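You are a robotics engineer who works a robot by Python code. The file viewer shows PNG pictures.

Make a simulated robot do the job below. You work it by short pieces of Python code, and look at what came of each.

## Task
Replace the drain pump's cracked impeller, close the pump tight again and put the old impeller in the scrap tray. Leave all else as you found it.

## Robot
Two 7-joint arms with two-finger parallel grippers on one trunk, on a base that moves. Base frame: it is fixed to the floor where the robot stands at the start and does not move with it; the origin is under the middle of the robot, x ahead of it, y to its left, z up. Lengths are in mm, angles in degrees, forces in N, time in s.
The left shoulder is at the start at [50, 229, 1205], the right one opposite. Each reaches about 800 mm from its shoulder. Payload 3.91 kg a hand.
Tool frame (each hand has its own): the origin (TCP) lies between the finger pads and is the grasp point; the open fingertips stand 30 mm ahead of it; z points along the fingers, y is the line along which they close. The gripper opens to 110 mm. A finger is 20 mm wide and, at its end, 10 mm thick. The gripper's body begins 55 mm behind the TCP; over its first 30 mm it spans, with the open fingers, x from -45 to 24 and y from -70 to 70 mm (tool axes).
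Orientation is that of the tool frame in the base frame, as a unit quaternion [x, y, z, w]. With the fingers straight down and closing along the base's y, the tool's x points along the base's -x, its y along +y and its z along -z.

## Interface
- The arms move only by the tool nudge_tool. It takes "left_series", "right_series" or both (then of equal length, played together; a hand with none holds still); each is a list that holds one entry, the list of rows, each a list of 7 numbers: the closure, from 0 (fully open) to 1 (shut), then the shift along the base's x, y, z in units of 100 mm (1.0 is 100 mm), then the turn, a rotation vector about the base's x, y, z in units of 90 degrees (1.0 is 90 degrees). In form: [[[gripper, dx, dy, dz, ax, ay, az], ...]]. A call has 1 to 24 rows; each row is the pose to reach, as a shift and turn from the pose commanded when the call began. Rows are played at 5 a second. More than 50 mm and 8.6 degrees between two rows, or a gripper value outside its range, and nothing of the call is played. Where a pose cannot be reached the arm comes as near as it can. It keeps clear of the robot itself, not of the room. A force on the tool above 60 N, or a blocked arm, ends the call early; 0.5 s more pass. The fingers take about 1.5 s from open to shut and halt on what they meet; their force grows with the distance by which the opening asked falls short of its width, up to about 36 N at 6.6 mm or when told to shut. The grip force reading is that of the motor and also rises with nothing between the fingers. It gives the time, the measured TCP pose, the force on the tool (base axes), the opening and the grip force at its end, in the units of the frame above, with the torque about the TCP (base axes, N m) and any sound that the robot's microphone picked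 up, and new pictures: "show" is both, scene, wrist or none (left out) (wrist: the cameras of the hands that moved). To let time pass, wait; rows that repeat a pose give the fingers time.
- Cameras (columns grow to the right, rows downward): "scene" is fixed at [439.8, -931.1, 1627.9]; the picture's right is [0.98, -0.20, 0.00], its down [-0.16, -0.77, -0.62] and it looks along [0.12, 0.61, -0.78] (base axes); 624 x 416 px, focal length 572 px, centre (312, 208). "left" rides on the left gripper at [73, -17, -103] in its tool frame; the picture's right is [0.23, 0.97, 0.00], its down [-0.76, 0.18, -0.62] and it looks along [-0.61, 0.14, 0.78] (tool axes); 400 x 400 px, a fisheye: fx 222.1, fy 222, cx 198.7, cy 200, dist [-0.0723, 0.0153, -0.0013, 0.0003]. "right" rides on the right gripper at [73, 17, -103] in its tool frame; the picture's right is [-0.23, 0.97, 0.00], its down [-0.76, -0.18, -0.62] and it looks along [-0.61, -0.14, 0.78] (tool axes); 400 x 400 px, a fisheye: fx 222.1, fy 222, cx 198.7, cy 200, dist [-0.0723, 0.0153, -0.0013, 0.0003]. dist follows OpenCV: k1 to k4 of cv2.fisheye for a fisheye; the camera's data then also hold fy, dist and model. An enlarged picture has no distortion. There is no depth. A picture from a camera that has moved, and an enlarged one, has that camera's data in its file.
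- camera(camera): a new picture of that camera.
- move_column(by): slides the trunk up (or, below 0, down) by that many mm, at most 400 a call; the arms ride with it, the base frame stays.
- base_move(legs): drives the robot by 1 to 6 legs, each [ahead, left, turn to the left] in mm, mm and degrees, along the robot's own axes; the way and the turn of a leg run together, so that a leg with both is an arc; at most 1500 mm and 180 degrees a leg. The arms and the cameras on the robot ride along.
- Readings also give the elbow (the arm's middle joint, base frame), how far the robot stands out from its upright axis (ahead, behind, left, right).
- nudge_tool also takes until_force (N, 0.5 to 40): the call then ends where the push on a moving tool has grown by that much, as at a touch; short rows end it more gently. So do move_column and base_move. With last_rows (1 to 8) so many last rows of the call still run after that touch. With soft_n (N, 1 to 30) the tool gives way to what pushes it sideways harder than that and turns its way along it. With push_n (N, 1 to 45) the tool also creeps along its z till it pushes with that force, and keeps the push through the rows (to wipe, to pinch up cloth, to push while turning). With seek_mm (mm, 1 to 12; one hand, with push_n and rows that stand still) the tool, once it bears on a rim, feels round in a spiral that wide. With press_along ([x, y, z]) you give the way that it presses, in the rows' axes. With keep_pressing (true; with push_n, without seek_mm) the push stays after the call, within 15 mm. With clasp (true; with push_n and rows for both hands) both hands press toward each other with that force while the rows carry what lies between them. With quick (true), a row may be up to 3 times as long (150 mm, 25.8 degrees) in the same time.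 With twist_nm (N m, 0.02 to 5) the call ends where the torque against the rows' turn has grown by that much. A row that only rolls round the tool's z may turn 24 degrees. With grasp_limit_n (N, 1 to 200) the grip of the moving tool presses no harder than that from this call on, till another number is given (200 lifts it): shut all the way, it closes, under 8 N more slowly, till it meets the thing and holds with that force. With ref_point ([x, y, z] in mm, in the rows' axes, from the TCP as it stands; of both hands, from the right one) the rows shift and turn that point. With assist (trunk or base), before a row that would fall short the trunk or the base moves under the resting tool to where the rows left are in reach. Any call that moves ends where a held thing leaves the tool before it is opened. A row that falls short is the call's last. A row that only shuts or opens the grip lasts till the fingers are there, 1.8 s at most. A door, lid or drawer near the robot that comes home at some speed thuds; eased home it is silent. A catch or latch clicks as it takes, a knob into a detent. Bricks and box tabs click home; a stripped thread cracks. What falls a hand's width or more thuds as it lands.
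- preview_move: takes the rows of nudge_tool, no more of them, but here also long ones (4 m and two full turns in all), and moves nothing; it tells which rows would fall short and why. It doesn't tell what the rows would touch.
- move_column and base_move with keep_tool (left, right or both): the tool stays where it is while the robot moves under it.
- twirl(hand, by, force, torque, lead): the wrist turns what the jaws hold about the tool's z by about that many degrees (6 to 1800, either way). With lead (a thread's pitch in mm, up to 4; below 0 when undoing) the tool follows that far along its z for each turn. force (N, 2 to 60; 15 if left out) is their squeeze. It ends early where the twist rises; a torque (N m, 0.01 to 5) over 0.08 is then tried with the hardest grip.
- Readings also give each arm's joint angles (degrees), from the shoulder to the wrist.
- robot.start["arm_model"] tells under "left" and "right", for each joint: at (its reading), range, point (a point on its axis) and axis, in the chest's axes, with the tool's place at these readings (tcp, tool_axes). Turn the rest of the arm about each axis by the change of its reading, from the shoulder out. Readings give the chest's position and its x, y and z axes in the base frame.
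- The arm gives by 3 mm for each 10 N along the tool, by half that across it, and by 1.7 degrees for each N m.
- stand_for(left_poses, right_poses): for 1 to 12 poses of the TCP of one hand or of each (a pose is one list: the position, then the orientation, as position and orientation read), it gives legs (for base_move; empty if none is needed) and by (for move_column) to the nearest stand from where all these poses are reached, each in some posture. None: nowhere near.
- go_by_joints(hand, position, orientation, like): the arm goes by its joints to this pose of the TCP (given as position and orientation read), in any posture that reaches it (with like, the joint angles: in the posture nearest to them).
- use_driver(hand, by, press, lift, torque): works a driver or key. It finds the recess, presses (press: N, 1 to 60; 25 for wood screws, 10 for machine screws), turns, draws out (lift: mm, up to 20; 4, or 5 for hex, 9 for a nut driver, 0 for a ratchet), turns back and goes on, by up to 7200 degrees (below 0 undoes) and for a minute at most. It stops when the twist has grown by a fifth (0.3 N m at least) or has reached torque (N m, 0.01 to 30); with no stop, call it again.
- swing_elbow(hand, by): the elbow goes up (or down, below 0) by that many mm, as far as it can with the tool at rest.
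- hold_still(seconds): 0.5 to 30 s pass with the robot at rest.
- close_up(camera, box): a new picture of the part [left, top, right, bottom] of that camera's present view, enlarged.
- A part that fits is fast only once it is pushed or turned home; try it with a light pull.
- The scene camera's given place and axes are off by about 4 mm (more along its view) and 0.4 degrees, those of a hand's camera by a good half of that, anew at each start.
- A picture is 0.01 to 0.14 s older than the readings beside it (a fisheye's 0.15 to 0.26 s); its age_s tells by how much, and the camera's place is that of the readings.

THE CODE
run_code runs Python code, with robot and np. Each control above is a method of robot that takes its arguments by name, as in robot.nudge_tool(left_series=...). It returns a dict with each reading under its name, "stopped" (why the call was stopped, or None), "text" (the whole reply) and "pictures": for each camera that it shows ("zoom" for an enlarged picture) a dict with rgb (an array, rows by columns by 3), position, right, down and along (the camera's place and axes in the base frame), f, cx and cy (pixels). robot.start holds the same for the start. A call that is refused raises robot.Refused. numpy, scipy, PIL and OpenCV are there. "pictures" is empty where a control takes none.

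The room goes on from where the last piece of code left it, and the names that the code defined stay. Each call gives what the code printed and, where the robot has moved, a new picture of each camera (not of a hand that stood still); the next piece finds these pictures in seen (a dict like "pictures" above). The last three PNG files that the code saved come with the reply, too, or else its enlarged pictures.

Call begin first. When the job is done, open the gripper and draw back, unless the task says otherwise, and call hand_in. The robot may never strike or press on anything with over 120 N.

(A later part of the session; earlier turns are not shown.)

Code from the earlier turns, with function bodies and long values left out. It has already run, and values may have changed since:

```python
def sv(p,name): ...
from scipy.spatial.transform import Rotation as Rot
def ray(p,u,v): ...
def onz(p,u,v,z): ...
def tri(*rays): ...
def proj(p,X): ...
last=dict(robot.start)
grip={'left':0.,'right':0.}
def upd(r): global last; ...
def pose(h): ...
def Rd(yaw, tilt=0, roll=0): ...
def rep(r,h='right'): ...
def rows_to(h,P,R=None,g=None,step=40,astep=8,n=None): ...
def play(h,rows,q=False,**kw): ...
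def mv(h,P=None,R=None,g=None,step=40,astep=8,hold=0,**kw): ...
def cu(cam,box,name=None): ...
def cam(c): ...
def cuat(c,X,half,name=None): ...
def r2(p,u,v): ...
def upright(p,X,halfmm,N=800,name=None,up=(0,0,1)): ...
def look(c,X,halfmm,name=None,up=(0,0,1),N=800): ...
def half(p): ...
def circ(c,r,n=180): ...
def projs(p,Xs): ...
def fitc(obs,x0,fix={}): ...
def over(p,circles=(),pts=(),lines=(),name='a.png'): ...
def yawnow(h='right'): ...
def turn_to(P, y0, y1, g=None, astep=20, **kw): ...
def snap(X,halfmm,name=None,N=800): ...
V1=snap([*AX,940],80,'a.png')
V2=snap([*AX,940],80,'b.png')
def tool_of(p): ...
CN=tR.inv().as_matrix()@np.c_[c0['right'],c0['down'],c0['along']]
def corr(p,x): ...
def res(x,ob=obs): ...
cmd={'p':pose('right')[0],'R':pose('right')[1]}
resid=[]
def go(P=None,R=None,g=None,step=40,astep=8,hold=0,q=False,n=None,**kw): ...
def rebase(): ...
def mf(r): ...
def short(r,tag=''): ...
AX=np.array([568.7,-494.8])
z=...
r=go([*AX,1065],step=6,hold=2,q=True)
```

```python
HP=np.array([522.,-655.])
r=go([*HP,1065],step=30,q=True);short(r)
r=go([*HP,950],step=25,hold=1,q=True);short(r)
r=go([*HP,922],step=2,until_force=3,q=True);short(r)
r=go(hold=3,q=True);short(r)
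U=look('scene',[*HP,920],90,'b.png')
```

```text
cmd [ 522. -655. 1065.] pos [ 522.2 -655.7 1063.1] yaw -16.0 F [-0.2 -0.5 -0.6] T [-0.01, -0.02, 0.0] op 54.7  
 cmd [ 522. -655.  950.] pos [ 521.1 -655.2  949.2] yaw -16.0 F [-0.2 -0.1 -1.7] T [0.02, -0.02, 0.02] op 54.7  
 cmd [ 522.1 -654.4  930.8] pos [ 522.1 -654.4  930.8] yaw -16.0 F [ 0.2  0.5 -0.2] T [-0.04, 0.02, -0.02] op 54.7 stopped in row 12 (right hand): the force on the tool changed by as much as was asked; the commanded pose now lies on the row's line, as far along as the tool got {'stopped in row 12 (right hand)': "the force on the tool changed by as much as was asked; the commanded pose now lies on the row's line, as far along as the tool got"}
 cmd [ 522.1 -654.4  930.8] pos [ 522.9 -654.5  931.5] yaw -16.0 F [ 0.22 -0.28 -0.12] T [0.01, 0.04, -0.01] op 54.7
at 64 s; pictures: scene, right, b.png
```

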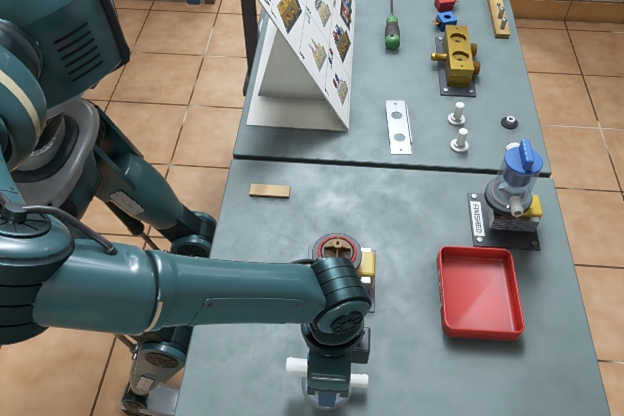

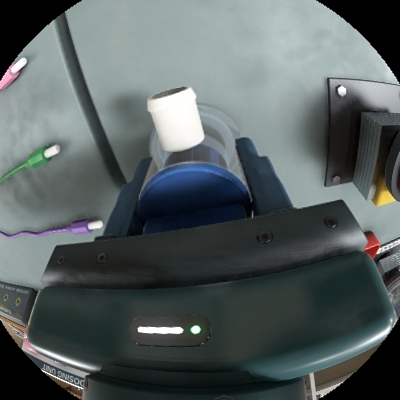

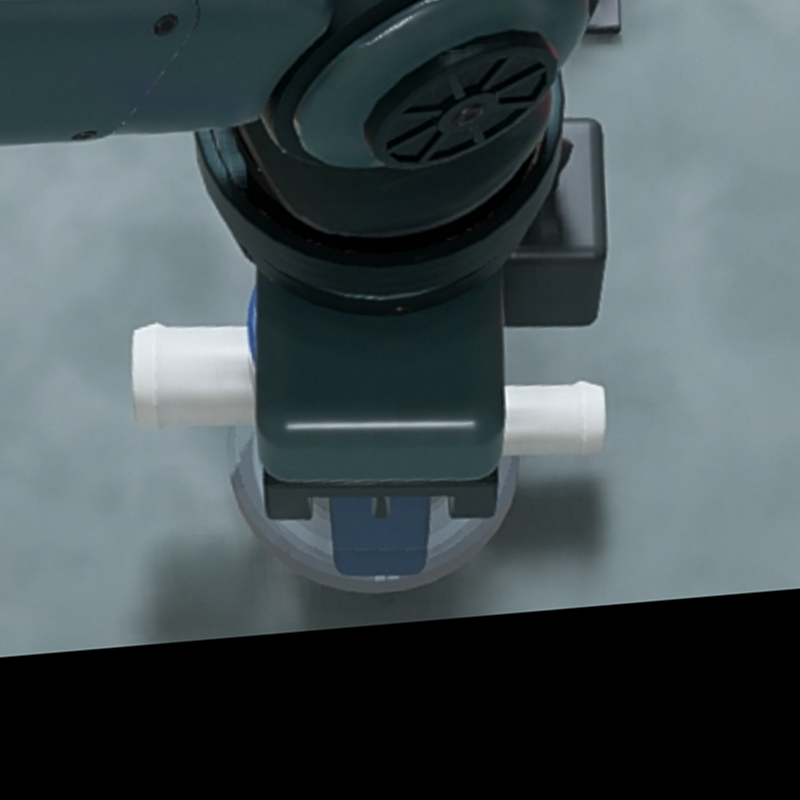

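```python
cmd['p']=np.array([*HP,931.1]);cmd['R']=Rd(-16);HZ=931.1
def go(P=None,R=None,g=None,step=40,astep=8,hold=0,q=True,n=None,tag='',**kw):
    d=np.array(P,float)-cmd['p'] if P is not None else np.zeros(3)
    rv=(R*cmd['R'].inv()).as_rotvec(degrees=True) if R is not None else np.zeros(3)
    if n is None: n=int(max(1,np.ceil(np.linalg.norm(d)/step),np.ceil(np.linalg.norm(rv)/astep)))
    assert n+hold<=24,n
    g=grip['right'] if g is None else g
    rows=[[g,*(d*i/n/100),*(rv*i/n/90)] for i in range(1,n+1)];rows+=[rows[-1]]*hold
    r=play('right',rows,q=True,**kw)
    p,Rm=pose('right')
    if any(k in kw for k in('soft_n','push_n','seek_mm')):
        cmd['p'],cmd['R']=p,Rm;resid.clear()
    elif r['stopped']:
        rm=(Rm*cmd['R'].inv()).as_rotvec(degrees=True)
        f=((p-cmd['p'])@d+25*rm@rv)/(d@d+25*rv@rv+1e-9)
        cmd['p']=cmd['p']+d*f;cmd['R']=Rot.from_rotvec(rv*f,degrees=True)*cmd['R'];resid.clear()
    else:
        cmd['p']=cmd['p']+d;cmd['R']=Rot.from_rotvec(rv,degrees=True)*cmd['R']
        resid.append(np.r_[p-cmd['p'],(Rm*cmd['R'].inv()).as_rotvec(degrees=True)])
    short(r,tag)
    return r
def short(r,tag=''):
    extra={k:v for k,v in r.items() if k not in robot.start and 'mean force' not in k and 'joints allow' not in k and not k.startswith('stopped in')}
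    print(tag,'cmd',cmd['p'],'pos',pose('right')[0],'yaw %.1f'%yawnow(),'F',mf(r),'T',r['right_ft_torque'],'op',r['right_opening'],'g',r['right_grasp_force'],r['stopped'] or '',extra or '')
HG0=snap([*HP,930],60)
go(g=0.2,hold=2)
HG1=snap([*HP,930],60)
go([*HP,1040],step=15,hold=1)
HV=snap([*HP,930],60,'c.png')
go([*AX,1040],step=30,hold=2)
I1=snap([*AX,962],32,'a.png')
Is=look('scene',[*AX,960],42,'b.png')
```

```text
cmd [ 522.  -655.   931.1] pos [ 522.9 -654.5  931.5] yaw -16.0 F [-0.24 -0.21 -0.13] T [0.02, 0.0, 0.03] op 87.7 g 0.1  
 cmd [ 522. -655. 1040.] pos [ 520.2 -655.2 1040.8] yaw -16.0 F [ 1.2 -0.2 -0.5] T [-0.01, 0.0, 0.02] op 87.7 g 0.0  
 cmd [ 568.7 -494.8 1040. ] pos [ 567.1 -495.1 1041.5] yaw -16.0 F [0.05 0.18 0.05] T [-0.01, 0.01, 0.0] op 87.7 g 0.0
at 69 s; pictures: scene, right, c.png, a.png, b.png
```

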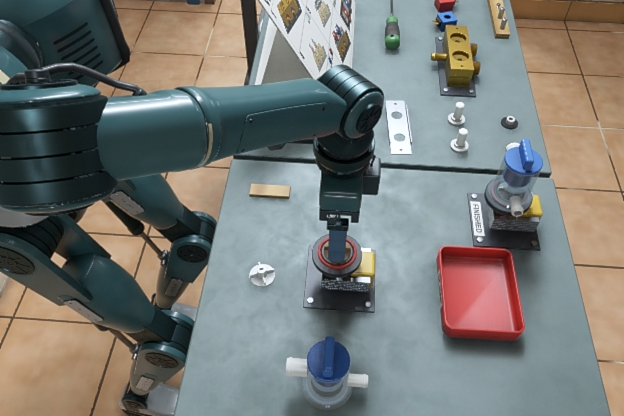

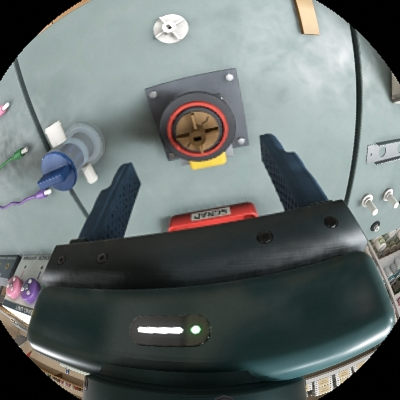

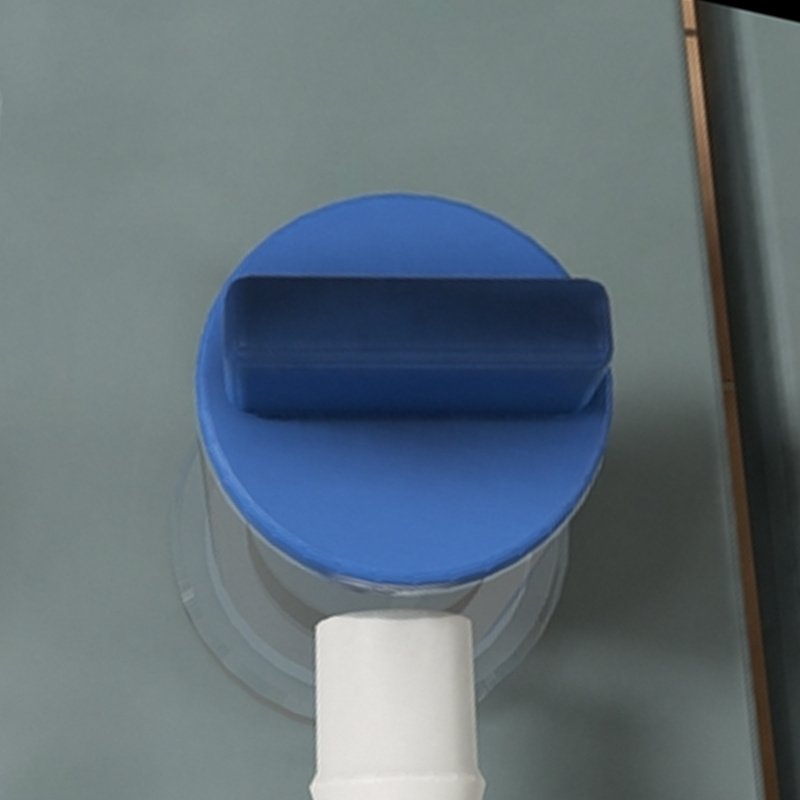

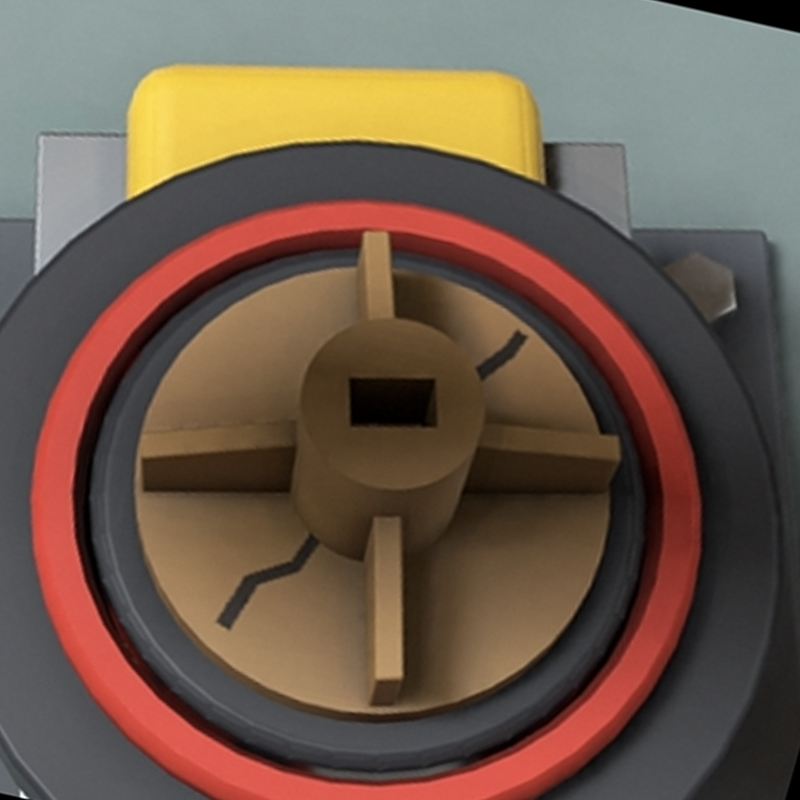

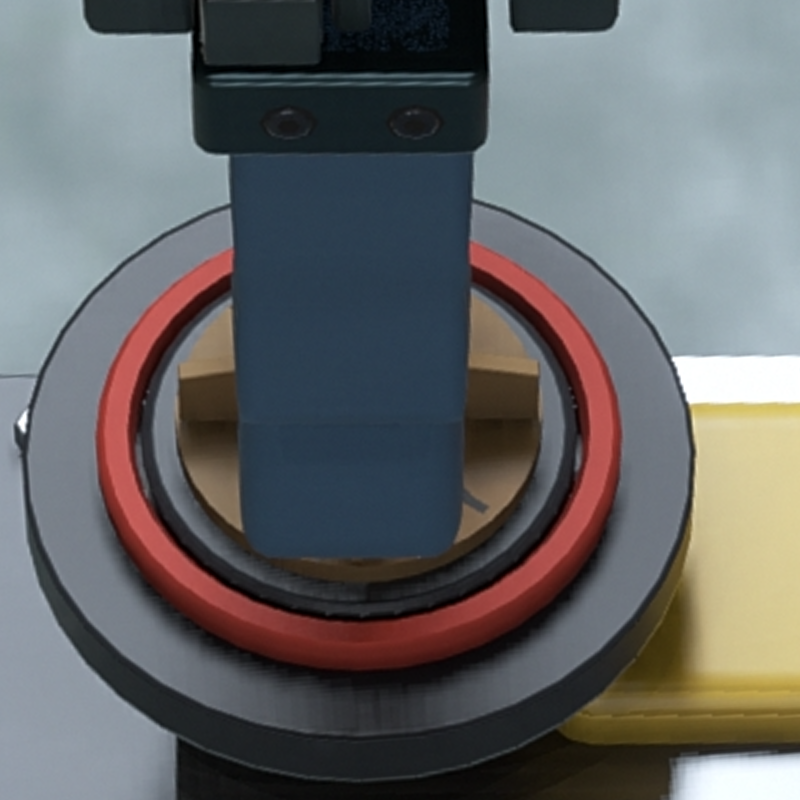

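```python
nh=np.array([np.cos(np.radians(-16)),np.sin(np.radians(-16)),0]);th=np.array([-nh[1],nh[0],0])
def truecam(q):
    # replace the noisy read pose by the commanded one
    D=cmd['R']*q['tR'].inv();o=dict(q)
    for k in('right','down','along'): o[k]=D.apply(q[k])
    o['position']=cmd['p']+cmd['R'].apply(PNT);o['tp']=cmd['p'].copy();o['tR']=cmd['R'];return o
print(I1['tR'].inv().apply(I1['position']-I1['tp']),HV['tR'].inv().apply(HV['position']-HV['tp']),V1['tR'].inv().apply(V1['position']-V1['tp']),V2['tR'].inv().apply(V2['position']-V2['tp']))
PNT=np.array([73,17,-103.])
I1=truecam(I1)
go(np.array([*AX,1040])+nh*70,hold=2)
I2=truecam(snap([*AX,962],32,'a.png'))
go(np.array([*AX,1020])-nh*20,Rd(-16,15),hold=0)
go(np.array([*AX,985])-nh*55,Rd(-16,40),hold=2)
I3=truecam(look('right',[*AX,960],32,'b.png')|dict(tp=pose('right')[0],tR=pose('right')[1]))
Is=look('scene',[*AX,960],42,'c.png')
print(np.mean(resid,0))
```

```text
[  72.39   19.66 -101.7 ] [  74.34   20.66 -101.3 ] [  73.69   18.7  -103.34] [  74.56   16.87 -101.12]
 cmd [ 635.99 -514.09 1040.  ] pos [ 610.9 -507.1 1040.9] yaw -16.0 F [-0.3  0.4  0.1] T [0.0, -0.01, 0.01] op 87.7 g 0.1  {'right hand out of reach, approached as far as the arm can': 'row 2 (row 2: joint 1, 2 at its end (1 is at the shoulder); short by 25.0 mm and 0.0 degrees)'}
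 cmd [ 549.47 -489.29 1020.  ] pos [ 525.2 -481.5 1019.7] yaw -16.0 F [ 0.   0.2 -0.3] T [0.01, 0.01, 0.01] op 87.7 g 0.0  
 cmd [ 515.83 -479.64  985.  ] pos [ 493.  -473.   985.2] yaw -16.2 F [ 0.18 -0.2   0.42] T [0.02, 0.0, -0.03] op 87.7 g 0.0  
[-10.56   3.05   0.6    0.05   0.06  -0.02]
at 73 s; pictures: scene, right, a.png, b.png, c.png
```

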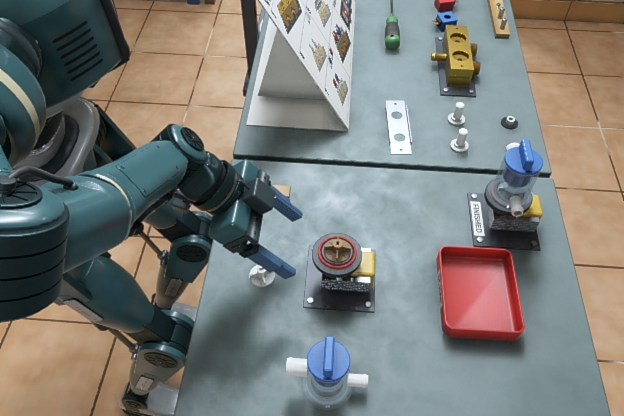

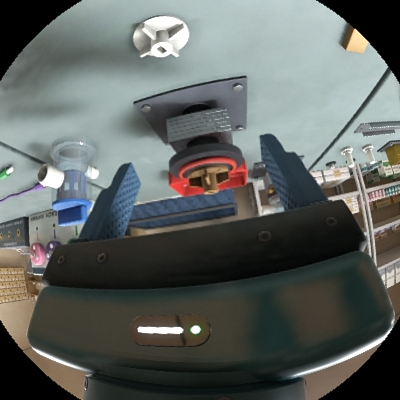

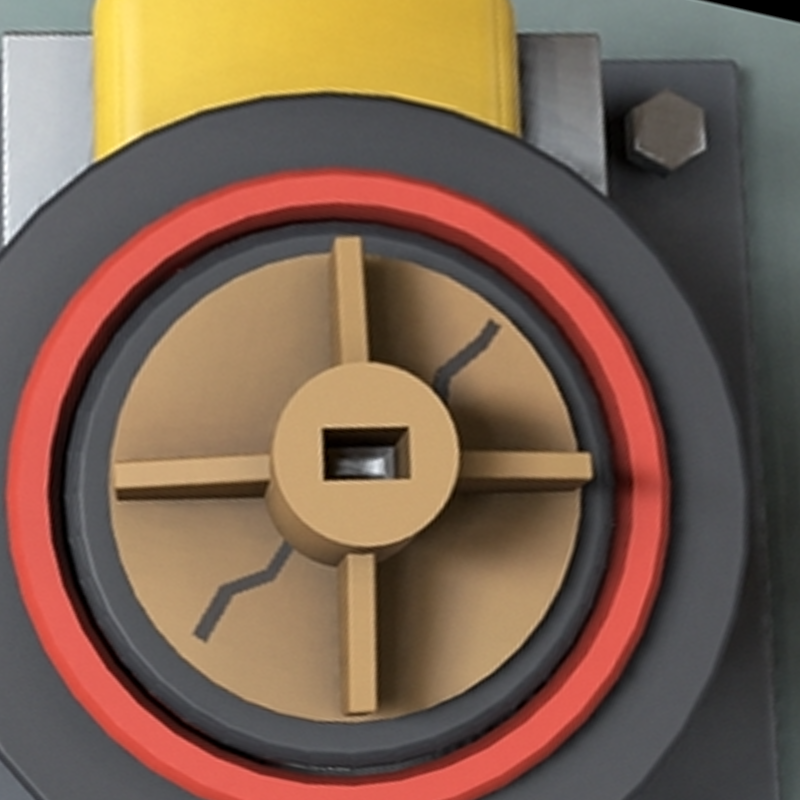

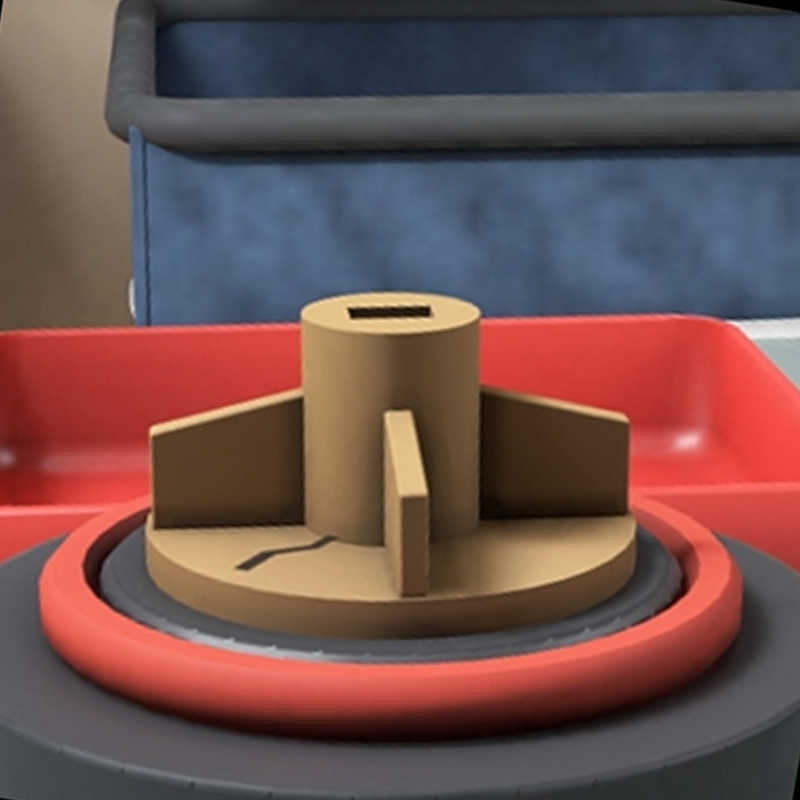

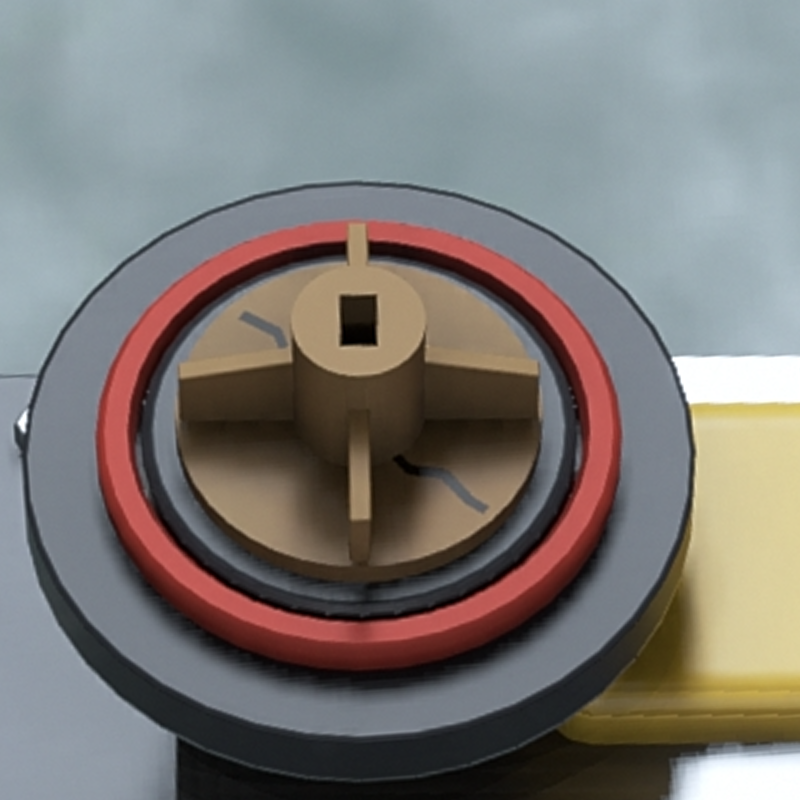

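```python
off=np.mean(resid[-3:],0)[:3];print(np.array(resid))
cmd['p']=cmd['p']+off;resid.clear()
for q in (I2,I3): q['position']=q['position']+off;q['tp']=q['tp']+off
_go=go
def go(*a,**k):
    r=_go(*a,**k)
    if any('out of reach' in kk for kk in r):
        cmd['p'],cmd['R']=pose('right');resid.clear();print('!!! SHORT, resynced')
    return r
print(last['right_joint angles'],last['right_elbow'],last['chest position'])
feat={'hubtop':[(393,403),(366,454),(390,312)],'bladeN_tip':[(387,680),(361,712),(414,496)],'bladeL_tip':[(141,446),(116,477),(151,430)],'bladeR_tip':[(620,448),(591,466),(628,417)],'bladeN_root':[(387,517),(358,554),(398,411)]}
for k,v in feat.items(): print(k,tri(*[ray(p,*uv) for p,uv in zip((I1,I2,I3),v)]))
print(tri(ray(I1,385,706),ray(I3,414,596)))
```

```text
[[  0.8   -0.1    0.7    0.     0.     0.  ]
 [  0.9    0.5    0.4    0.13   0.1    0.02]
 [ -1.8   -0.2    0.8    0.13   0.1    0.02]
 [ -1.6   -0.3    1.5    0.13   0.1    0.02]
 [-25.09   6.99   0.9    0.13   0.1    0.02]
 [-24.27   7.79  -0.3    0.02   0.03   0.  ]
 [-22.83   6.64   0.2   -0.22  -0.02  -0.23]]
[-60.8, 132.1, 38.8, 140.4, -145.5, 63.5, -69.9] [269.5, -665.9, 1295.8] [160.4, -166.8, 1203.8]
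hubtop (array([ 565.89, -493.85,  969.25]), [1.06, 0.58, 0.78])
bladeN_tip (array([ 547.31, -488.45,  960.29]), [0.98, 0.59, 0.63])
bladeL_tip (array([ 570.91, -475.46,  960.23]), [0.96, 0.61, 0.53])
bladeR_tip (array([ 560.59, -512.23,  960.27]), [1.09, 0.57, 0.97])
bladeN_root (array([ 559.1 , -491.77,  963.21]), [1.07, 0.61, 0.66])
(array([ 547.96, -489.05,  952.24]), [0.94, 0.94])
at 73 s; pictures: none, as the robot has not moved
```

```python
go(np.array([*AX,1030])-nh*50,Rd(-16,10))
go([*AX,1030],Rd(-16),hold=1)
print(last['right_joint angles'],last['right_elbow'])
r=upd(robot.swing_elbow(hand='right',by=-120));print(r['right_joint angles'],r['right_elbow'],r.get("right joints allow a turn about the tool's z of"));short(r)
resid.clear()
for z in(1025,1020,1015,1020,1025,1020,1015,1010): go([*AX,z],Rd(-16),hold=1)
rebase()
```

```text
cmd [ 520.64 -481.02 1030.  ] pos [ 519.8 -482.  1030.6] yaw -16.0 F [ 0.3 -0.1 -0.6] T [0.0, 0.03, -0.03] op 87.7 g 0.0  
 cmd [ 568.7 -494.8 1030. ] pos [ 566.5 -496.5 1029.4] yaw -16.1 F [-1.1  0.1 -1.3] T [0.01, 0.0, -0.03] op 87.7 g 0.0  
[-57.8, 145.4, 47.1, 96.6, -64.0, 66.4, -133.8] [317.8, -619.7, 1330.9]
[-65.9, 140.5, 60.0, 96.5, -72.4, 74.7, -130.5] [318.6, -642.6, 1295.1] None
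 cmd [ 568.7 -494.8 1030. ] pos [ 567.7 -496.1 1029.6] yaw -16.1 F [-0.1 -0.8 -0.3] T [-0.03, -0.05, 0.01] op 87.7 g 0.1  {'right hand out of reach, approached as far as the arm can': 'row 1'}
 cmd [ 568.7 -494.8 1025. ] pos [ 568.3 -497.4 1025.8] yaw -16.1 F [ 0.1 -1.   0.5] T [0.0, 0.0, -0.02] op 87.7 g 0.0  
 cmd [ 568.7 -494.8 1020. ] pos [ 569.2 -495.9 1020.3] yaw -16.1 F [ 0.7 -0.6  0.5] T [0.03, -0.01, 0.02] op 87.7 g 0.1  
 cmd [ 568.7 -494.8 1015. ] pos [ 569.2 -494.1 1016. ] yaw -16.1 F [ 0.2 -0.1  0.2] T [-0.03, 0.01, -0.02] op 87.7 g 0.0  
 cmd [ 568.7 -494.8 1020. ] pos [ 568.4 -496.3 1020. ] yaw -16.1 F [ 1.3 -0.3 -0.7] T [0.01, 0.03, -0.02] op 87.7 g 0.1  
 cmd [ 568.7 -494.8 1025. ] pos [ 569.  -496.1 1024.5] yaw -16.1 F [0.5 0.2 1.2] T [-0.01, -0.02, 0.02] op 87.7 g 0.0  
 cmd [ 568.7 -494.8 1020. ] pos [ 567.2 -496.7 1019.6] yaw -16.1 F [ 0.9 -0.2 -0.3] T [0.0, -0.02, -0.01] op 87.7 g 0.0  
 cmd [ 568.7 -494.8 1015. ] pos [ 568.  -495.  1014.4] yaw -16.1 F [ 0.5 -0.4  0.2] T [0.04, 0.0, 0.02] op 87.7 g 0.0  
 cmd [ 568.7 -494.8 1010. ] pos [ 569.2 -495.6 1010. ] yaw -16.1 F [-0.6  0.3  0.4] T [-0.02, -0.03, -0.02] op 87.7 g 0.0  
rebase [-0.14 -1.09  0.07  0.1   0.22 -0.1 ] sd [0.68 0.95 0.55 0.05 0.01 0.  ]
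at 80 s; pictures: scene, right
```

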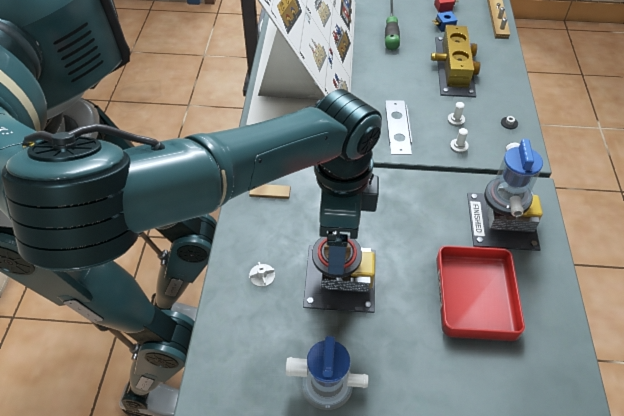

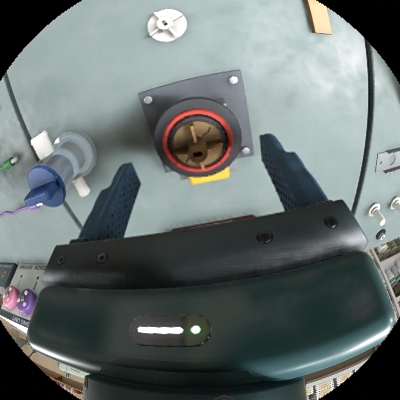

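```python
go([*AX,1100],Rd(-16))
go([450,-600,1170],Rd(-16),hold=1)
print(last['right_joint angles'],last['right_elbow'])
try:
    r=upd(robot.go_by_joints(hand='right',position=[470,-560,1170],orientation=[float(x) for x in Rd(-16).as_quat()],like=[100,40,-95,110,-70,95,-130]))
    print(r['text']);cmd['p']=np.array([470,-560,1170.]);cmd['R']=Rd(-16);resid.clear()
except robot.Refused as e: print('refused',e)
```

```text
cmd [ 568.7 -494.8 1100. ] pos [ 568.5 -494.8 1100.6] yaw -16.1 F [-0.1  0.1  0.8] T [0.02, 0.0, 0.0] op 87.7 g 0.0  
 cmd [ 450. -600. 1170.] pos [ 449.2 -598.9 1169.9] yaw -16.1 F [-0.5  0.5 -0.2] T [0.01, 0.03, 0.0] op 87.7 g 0.1  
[-38.3, 115.5, 56.2, 106.6, -66.7, 97.4, -142.8] [164.6, -688.2, 1309.2]
time: 88.9
left_position: [439.1, -39.7, 1149.5]
left_orientation: [0.141, 0.99, 0.0, 0.0]
left_wrist_force: [-0.1, -0.5, -0.8]
left_ft_torque: [-0.01, 0.03, -0.02]
left_opening: 110.1
left_grasp_force: 0.1
left_joint angles: [106.5, 60.1, -68.1, 143.5, -55.1, 103.6, -90.6]
left_elbow: [497.4, 245.2, 1257.3]
right_position: [470.6, -559.9, 1169.9]
right_orientation: [0.139, 0.99, 0.001, 0.0]
right_wrist_force: [-0.2, 0.0, 0.2]
right_ft_torque: [0.01, -0.01, 0.01]
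right_opening: 87.7
right_grasp_force: 0.0
right_joint angles: [122.5, 60.8, -100.8, 106.7, -69.7, 102.3, -133.7]
right_elbow: [210.5, -690.3, 1290.1]
trunk travel left (down, up): [-422.0, 81.0]
robot x, y, heading: [164.1, -167.5, -16.1]
stands out: [456.0, 295.0, 553.0, 556.0]
chest position: [160.0, -167.5, 1202.1]
chest axes: [[0.96, -0.2801, 0.0], [0.2801, 0.96, 0.0], [0.0, 0.0, 1.0]]
at 89 s; pictures: scene, right
```

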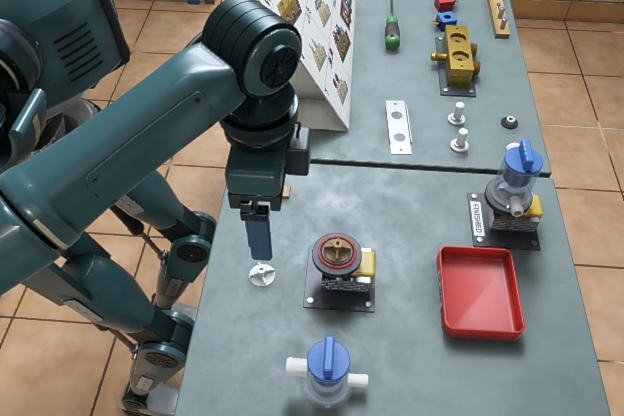

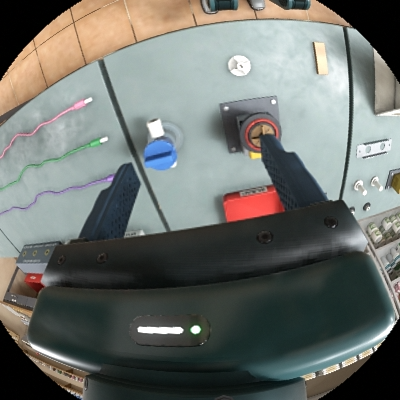

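```python
go([*AX,1080],Rd(-16),hold=1)
go([*AX,1005],Rd(-16),g=0.5,hold=1)
print(last['right_joint angles'],last['right_elbow'],last.get("right joints allow a turn about the tool's z of"))
for P,R in (([765,-553,935],Rd(-16)),([750,-548,935],Rd(-16)),([765,-553,925],Rd(-16,20))):
    print(P,robot.preview_move(right_series=[[[float(x) for x in rr] for rr in rows_to('right',P,R)]])['text'])
# tool-fixed picture: camera data in the tool's frame (nominal), no pose noise
def toolpic(Xt=(0,0,34),halfmm=24,name=None,N=800):
    Cm=CN0;Xc=Cm.T@(np.array(Xt,float)-PNT)
    base=dict(position=PNT,right=Cm[:,0],down=Cm[:,1],along=Cm[:,2],f=222.1,fy=222.,cx=198.7,cy=200.,dist=[-0.0723,0.0153,-0.0013,0.0003])
    u,v=proj(base,Xt);h=max(222*halfmm/np.linalg.norm(Xc)*1.15,34)
    z=dict(cu('right',[u-h,v-h,u+h,v+h]));z.update(position=PNT,right=Cm[:,0],down=Cm[:,1],along=Cm[:,2])
    q=upright(z,Xt,halfmm,N,name,up=(-1,0,0));q['tp']=cmd['p'].copy();q['tR']=cmd['R'];return q
Cs=[q['tR'].inv().as_matrix()@np.c_[c['right'],c['down'],c['along']] for q,c in [(dict(tR=pose('right')[1]),cam('right'))]]+[CN]
CN0=Rot.from_matrix(Cs).mean().as_matrix();print(np.round(Cs,4).tolist())
def tb(q,X): return q['tp']+q['tR'].apply(X)
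T1=toolpic(name='a.png')
go(None,Rd(-106),astep=8);go(None,Rd(-196),astep=8,hold=2)
T2=toolpic(name='b.png')
print(last['right_joint angles'],last['right_elbow'],last.get("right joints allow a turn about the tool's z of"))
```

```text
cmd [ 568.7 -494.8 1080. ] pos [ 567.4 -494.9 1078.3] yaw -16.0 F [-0.5  0.9  0. ] T [0.01, -0.05, 0.01] op 87.7 g 0.1  
 cmd [ 568.7 -494.8 1005. ] pos [ 567.7 -495.  1005.3] yaw -16.0 F [-0.2  0.5 -0.5] T [0.02, 0.0, 0.0] op 54.5 g 0.0  
[102.7, 42.1, -109.0, 96.8, -81.6, 78.8, -127.9] [316.9, -656.9, 1250.4] [310.0, -40.0]
[765, -553, 935] right hand would fall short: row 6 (row 6: joint 7 at its end (1 is at the shoulder); short by 33.0 mm and 0.0 degrees; no clear posture reaches the last pose from here; it does with the base 100.0 mm ahead and 0.0 to the left; it does with the tool turned by [-8.0, -29.0, 0.0] degrees about the base axes; with assist the robot looks for a place from which the rows are in reach)
[750, -548, 935] right hand would fall short: row 6 (row 6: joint 7 at its end (1 is at the shoulder); short by 17.0 mm and 0.0 degrees; no clear posture reaches the last pose from here; it does with the base 100.0 mm ahead and 0.0 to the left; it does with the tool turned by [15.0, -26.0, 0.0] degrees about the base axes; with assist the robot looks for a place from which the rows are in reach)
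[765, -553, 925] every row is in reach
[[[-0.2292, -0.7613, -0.6065], [0.9734, -0.1804, -0.1417], [-0.0015, -0.6229, 0.7823]], [[-0.2292, -0.7629, -0.6046], [0.9734, -0.1793, -0.1428], [0.0005, -0.6212, 0.7836]]]
 cmd [ 568.7 -494.8 1005. ] pos [ 568.2 -494.9 1005.1] yaw -106.1 F [-0.7 -0.5  0.4] T [0.01, 0.0, -0.05] op 54.5 g 0.0  
 cmd [ 568.7 -494.8 1005. ] pos [ 568.1 -495.2 1005.4] yaw 163.9 F [-0.14 -0.22 -0.34] T [-0.01, 0.0, -0.01] op 54.5 g 0.1  
[110.1, 39.7, -118.9, 96.8, -76.0, 73.1, 50.9] [322.1, -643.4, 1277.8] [130.0, -220.0]
at 97 s; pictures: scene, right, a.png, b.png
```

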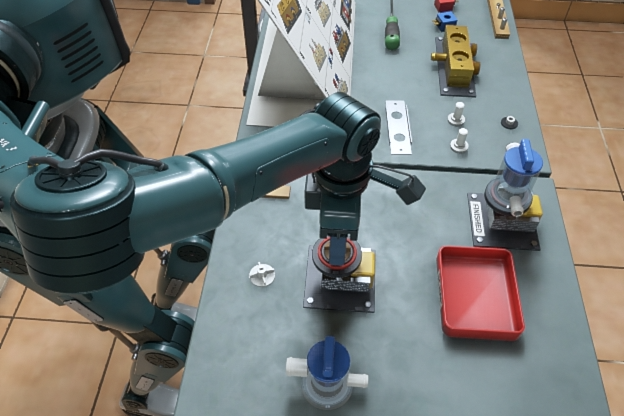

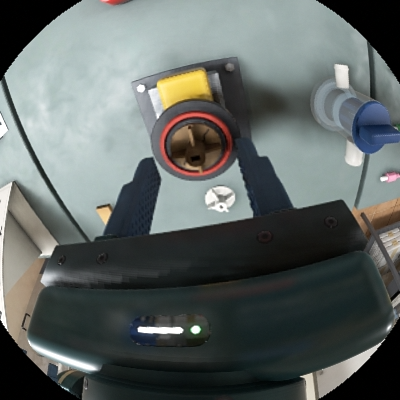

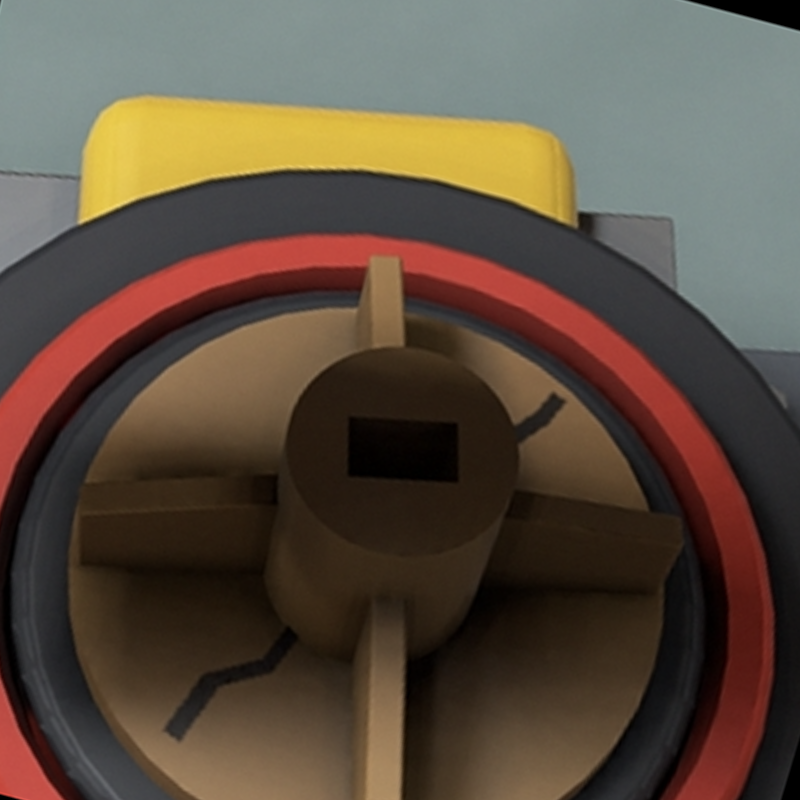

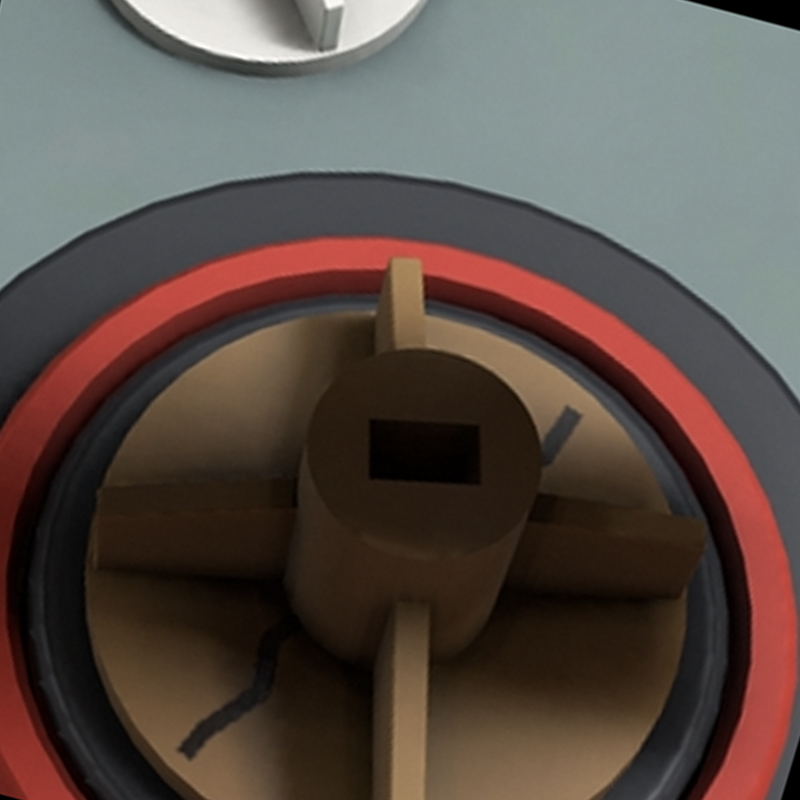

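```python
SH=np.array([568.9,-494.2])
go([*SH,1005],Rd(-106),astep=8);go([*SH,1005],Rd(-16),astep=8,hold=1)
go(g=0.82,hold=2)
T3=toolpic(name='a.png')
go([*SH,997],step=4,hold=1)
r=go([*SH,989],step=0.5,until_force=3)
go(hold=3)
T4=toolpic(name='b.png')
Is=look('scene',[*AX,960],42,'c.png')
```

```text
cmd [ 568.9 -494.2 1005. ] pos [ 568.2 -494.3 1005.4] yaw -105.7 F [-0.7  0.  -0.9] T [0.01, -0.01, 0.01] op 54.5 g 0.0  
 cmd [ 568.9 -494.2 1005. ] pos [ 568.5 -494.4 1005.6] yaw -15.7 F [ 0.1 -0.5 -0.4] T [-0.01, 0.01, 0.03] op 54.5 g 0.0  
 cmd [ 568.9 -494.2 1005. ] pos [ 568.6 -494.1 1005.5] yaw -15.7 F [-0.21 -0.18  0.19] T [-0.01, -0.01, 0.01] op 19.4 g 0.0  
 cmd [ 568.9 -494.2  997. ] pos [ 567.5 -493.9  996.1] yaw -15.9 F [-0.3  0.3  0.5] T [-0.01, -0.01, -0.03] op 19.4 g 0.1  
 cmd [ 568.9 -494.2  995.6] pos [ 567.5 -493.5  995.6] yaw -15.7 F [-0.1 -0.1  0.5] T [0.05, 0.01, 0.03] op 19.4 g 0.5 stopped in row 6 (right hand): the force on the tool changed by as much as was asked; the commanded pose now lies on the row's line, as far along as the tool got 
 cmd [ 568.9 -494.2  995.6] pos [ 567.5 -493.6  995.6] yaw -15.7 F [0.12 0.47 0.41] T [0.02, -0.01, 0.01] op 19.4 g 0.0
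at 107 s; pictures: scene, right, a.png, b.png, c.png
```

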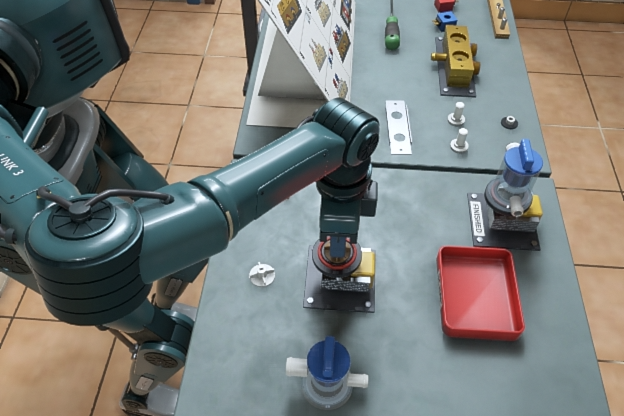

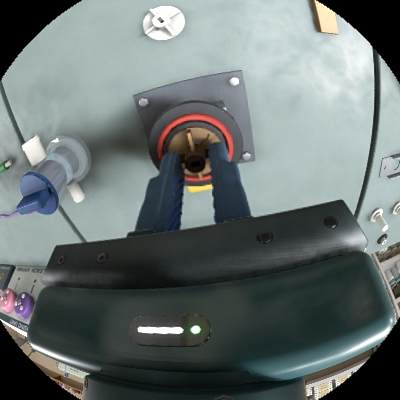

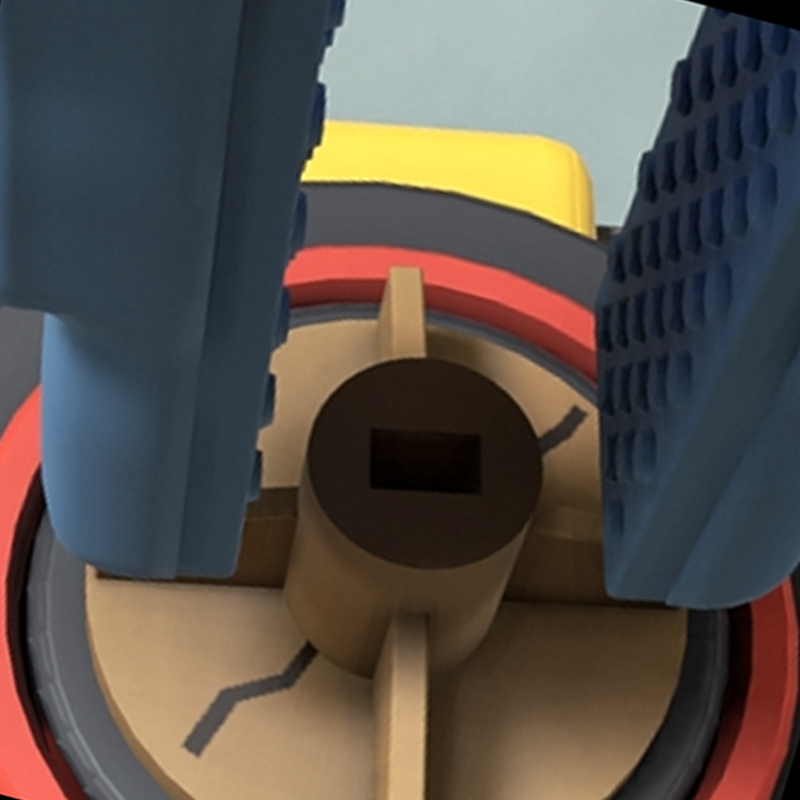

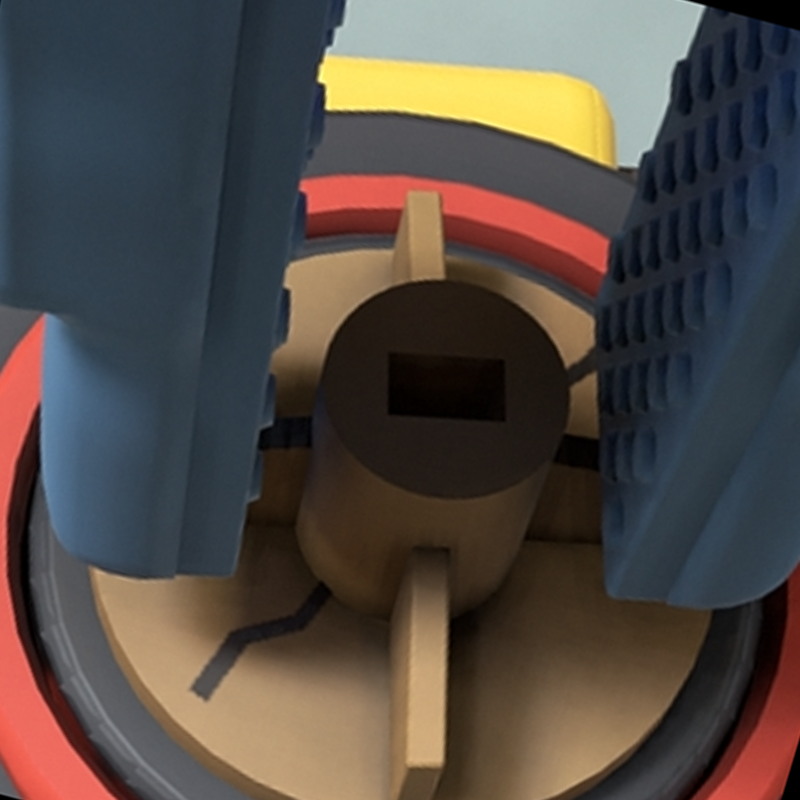

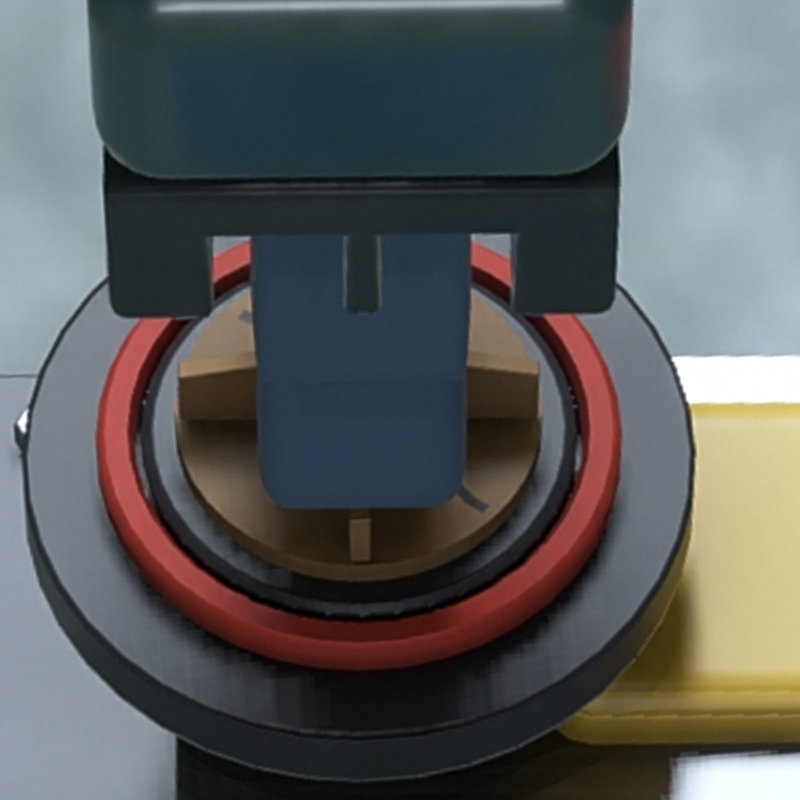

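```python
go([*SH,996.3],hold=1)
go(g=1.0,hold=3,grasp_limit_n=200)
go(hold=3)
REF=toolpic(name='a.png');REFw=toolpic(halfmm=45,name='b.png');REFpose=(cmd['p'].copy(),cmd['R'])
REFs=look('scene',[*AX,960],42,'c.png')
```

```text
cmd [ 568.9 -494.2  996.3] pos [ 567.5 -493.6  995.6] yaw -15.7 F [ 0.2 -0.3  0.5] T [-0.01, -0.01, 0.03] op 19.4 g 0.1  
 cmd [ 568.9 -494.2  996.3] pos [ 567.5 -493.8  996.5] yaw -15.9 F [-0.18 -0.35  1.02] T [0.03, 0.02, 0.0] op 12.2 g 35.3  
 cmd [ 568.9 -494.2  996.3] pos [ 567.5 -493.8  996.5] yaw -15.9 F [ 0.32 -0.68  1.91] T [-0.01, -0.01, 0.0] op 12.2 g 36.0
at 110 s; pictures: scene, right, a.png, b.png, c.png
```

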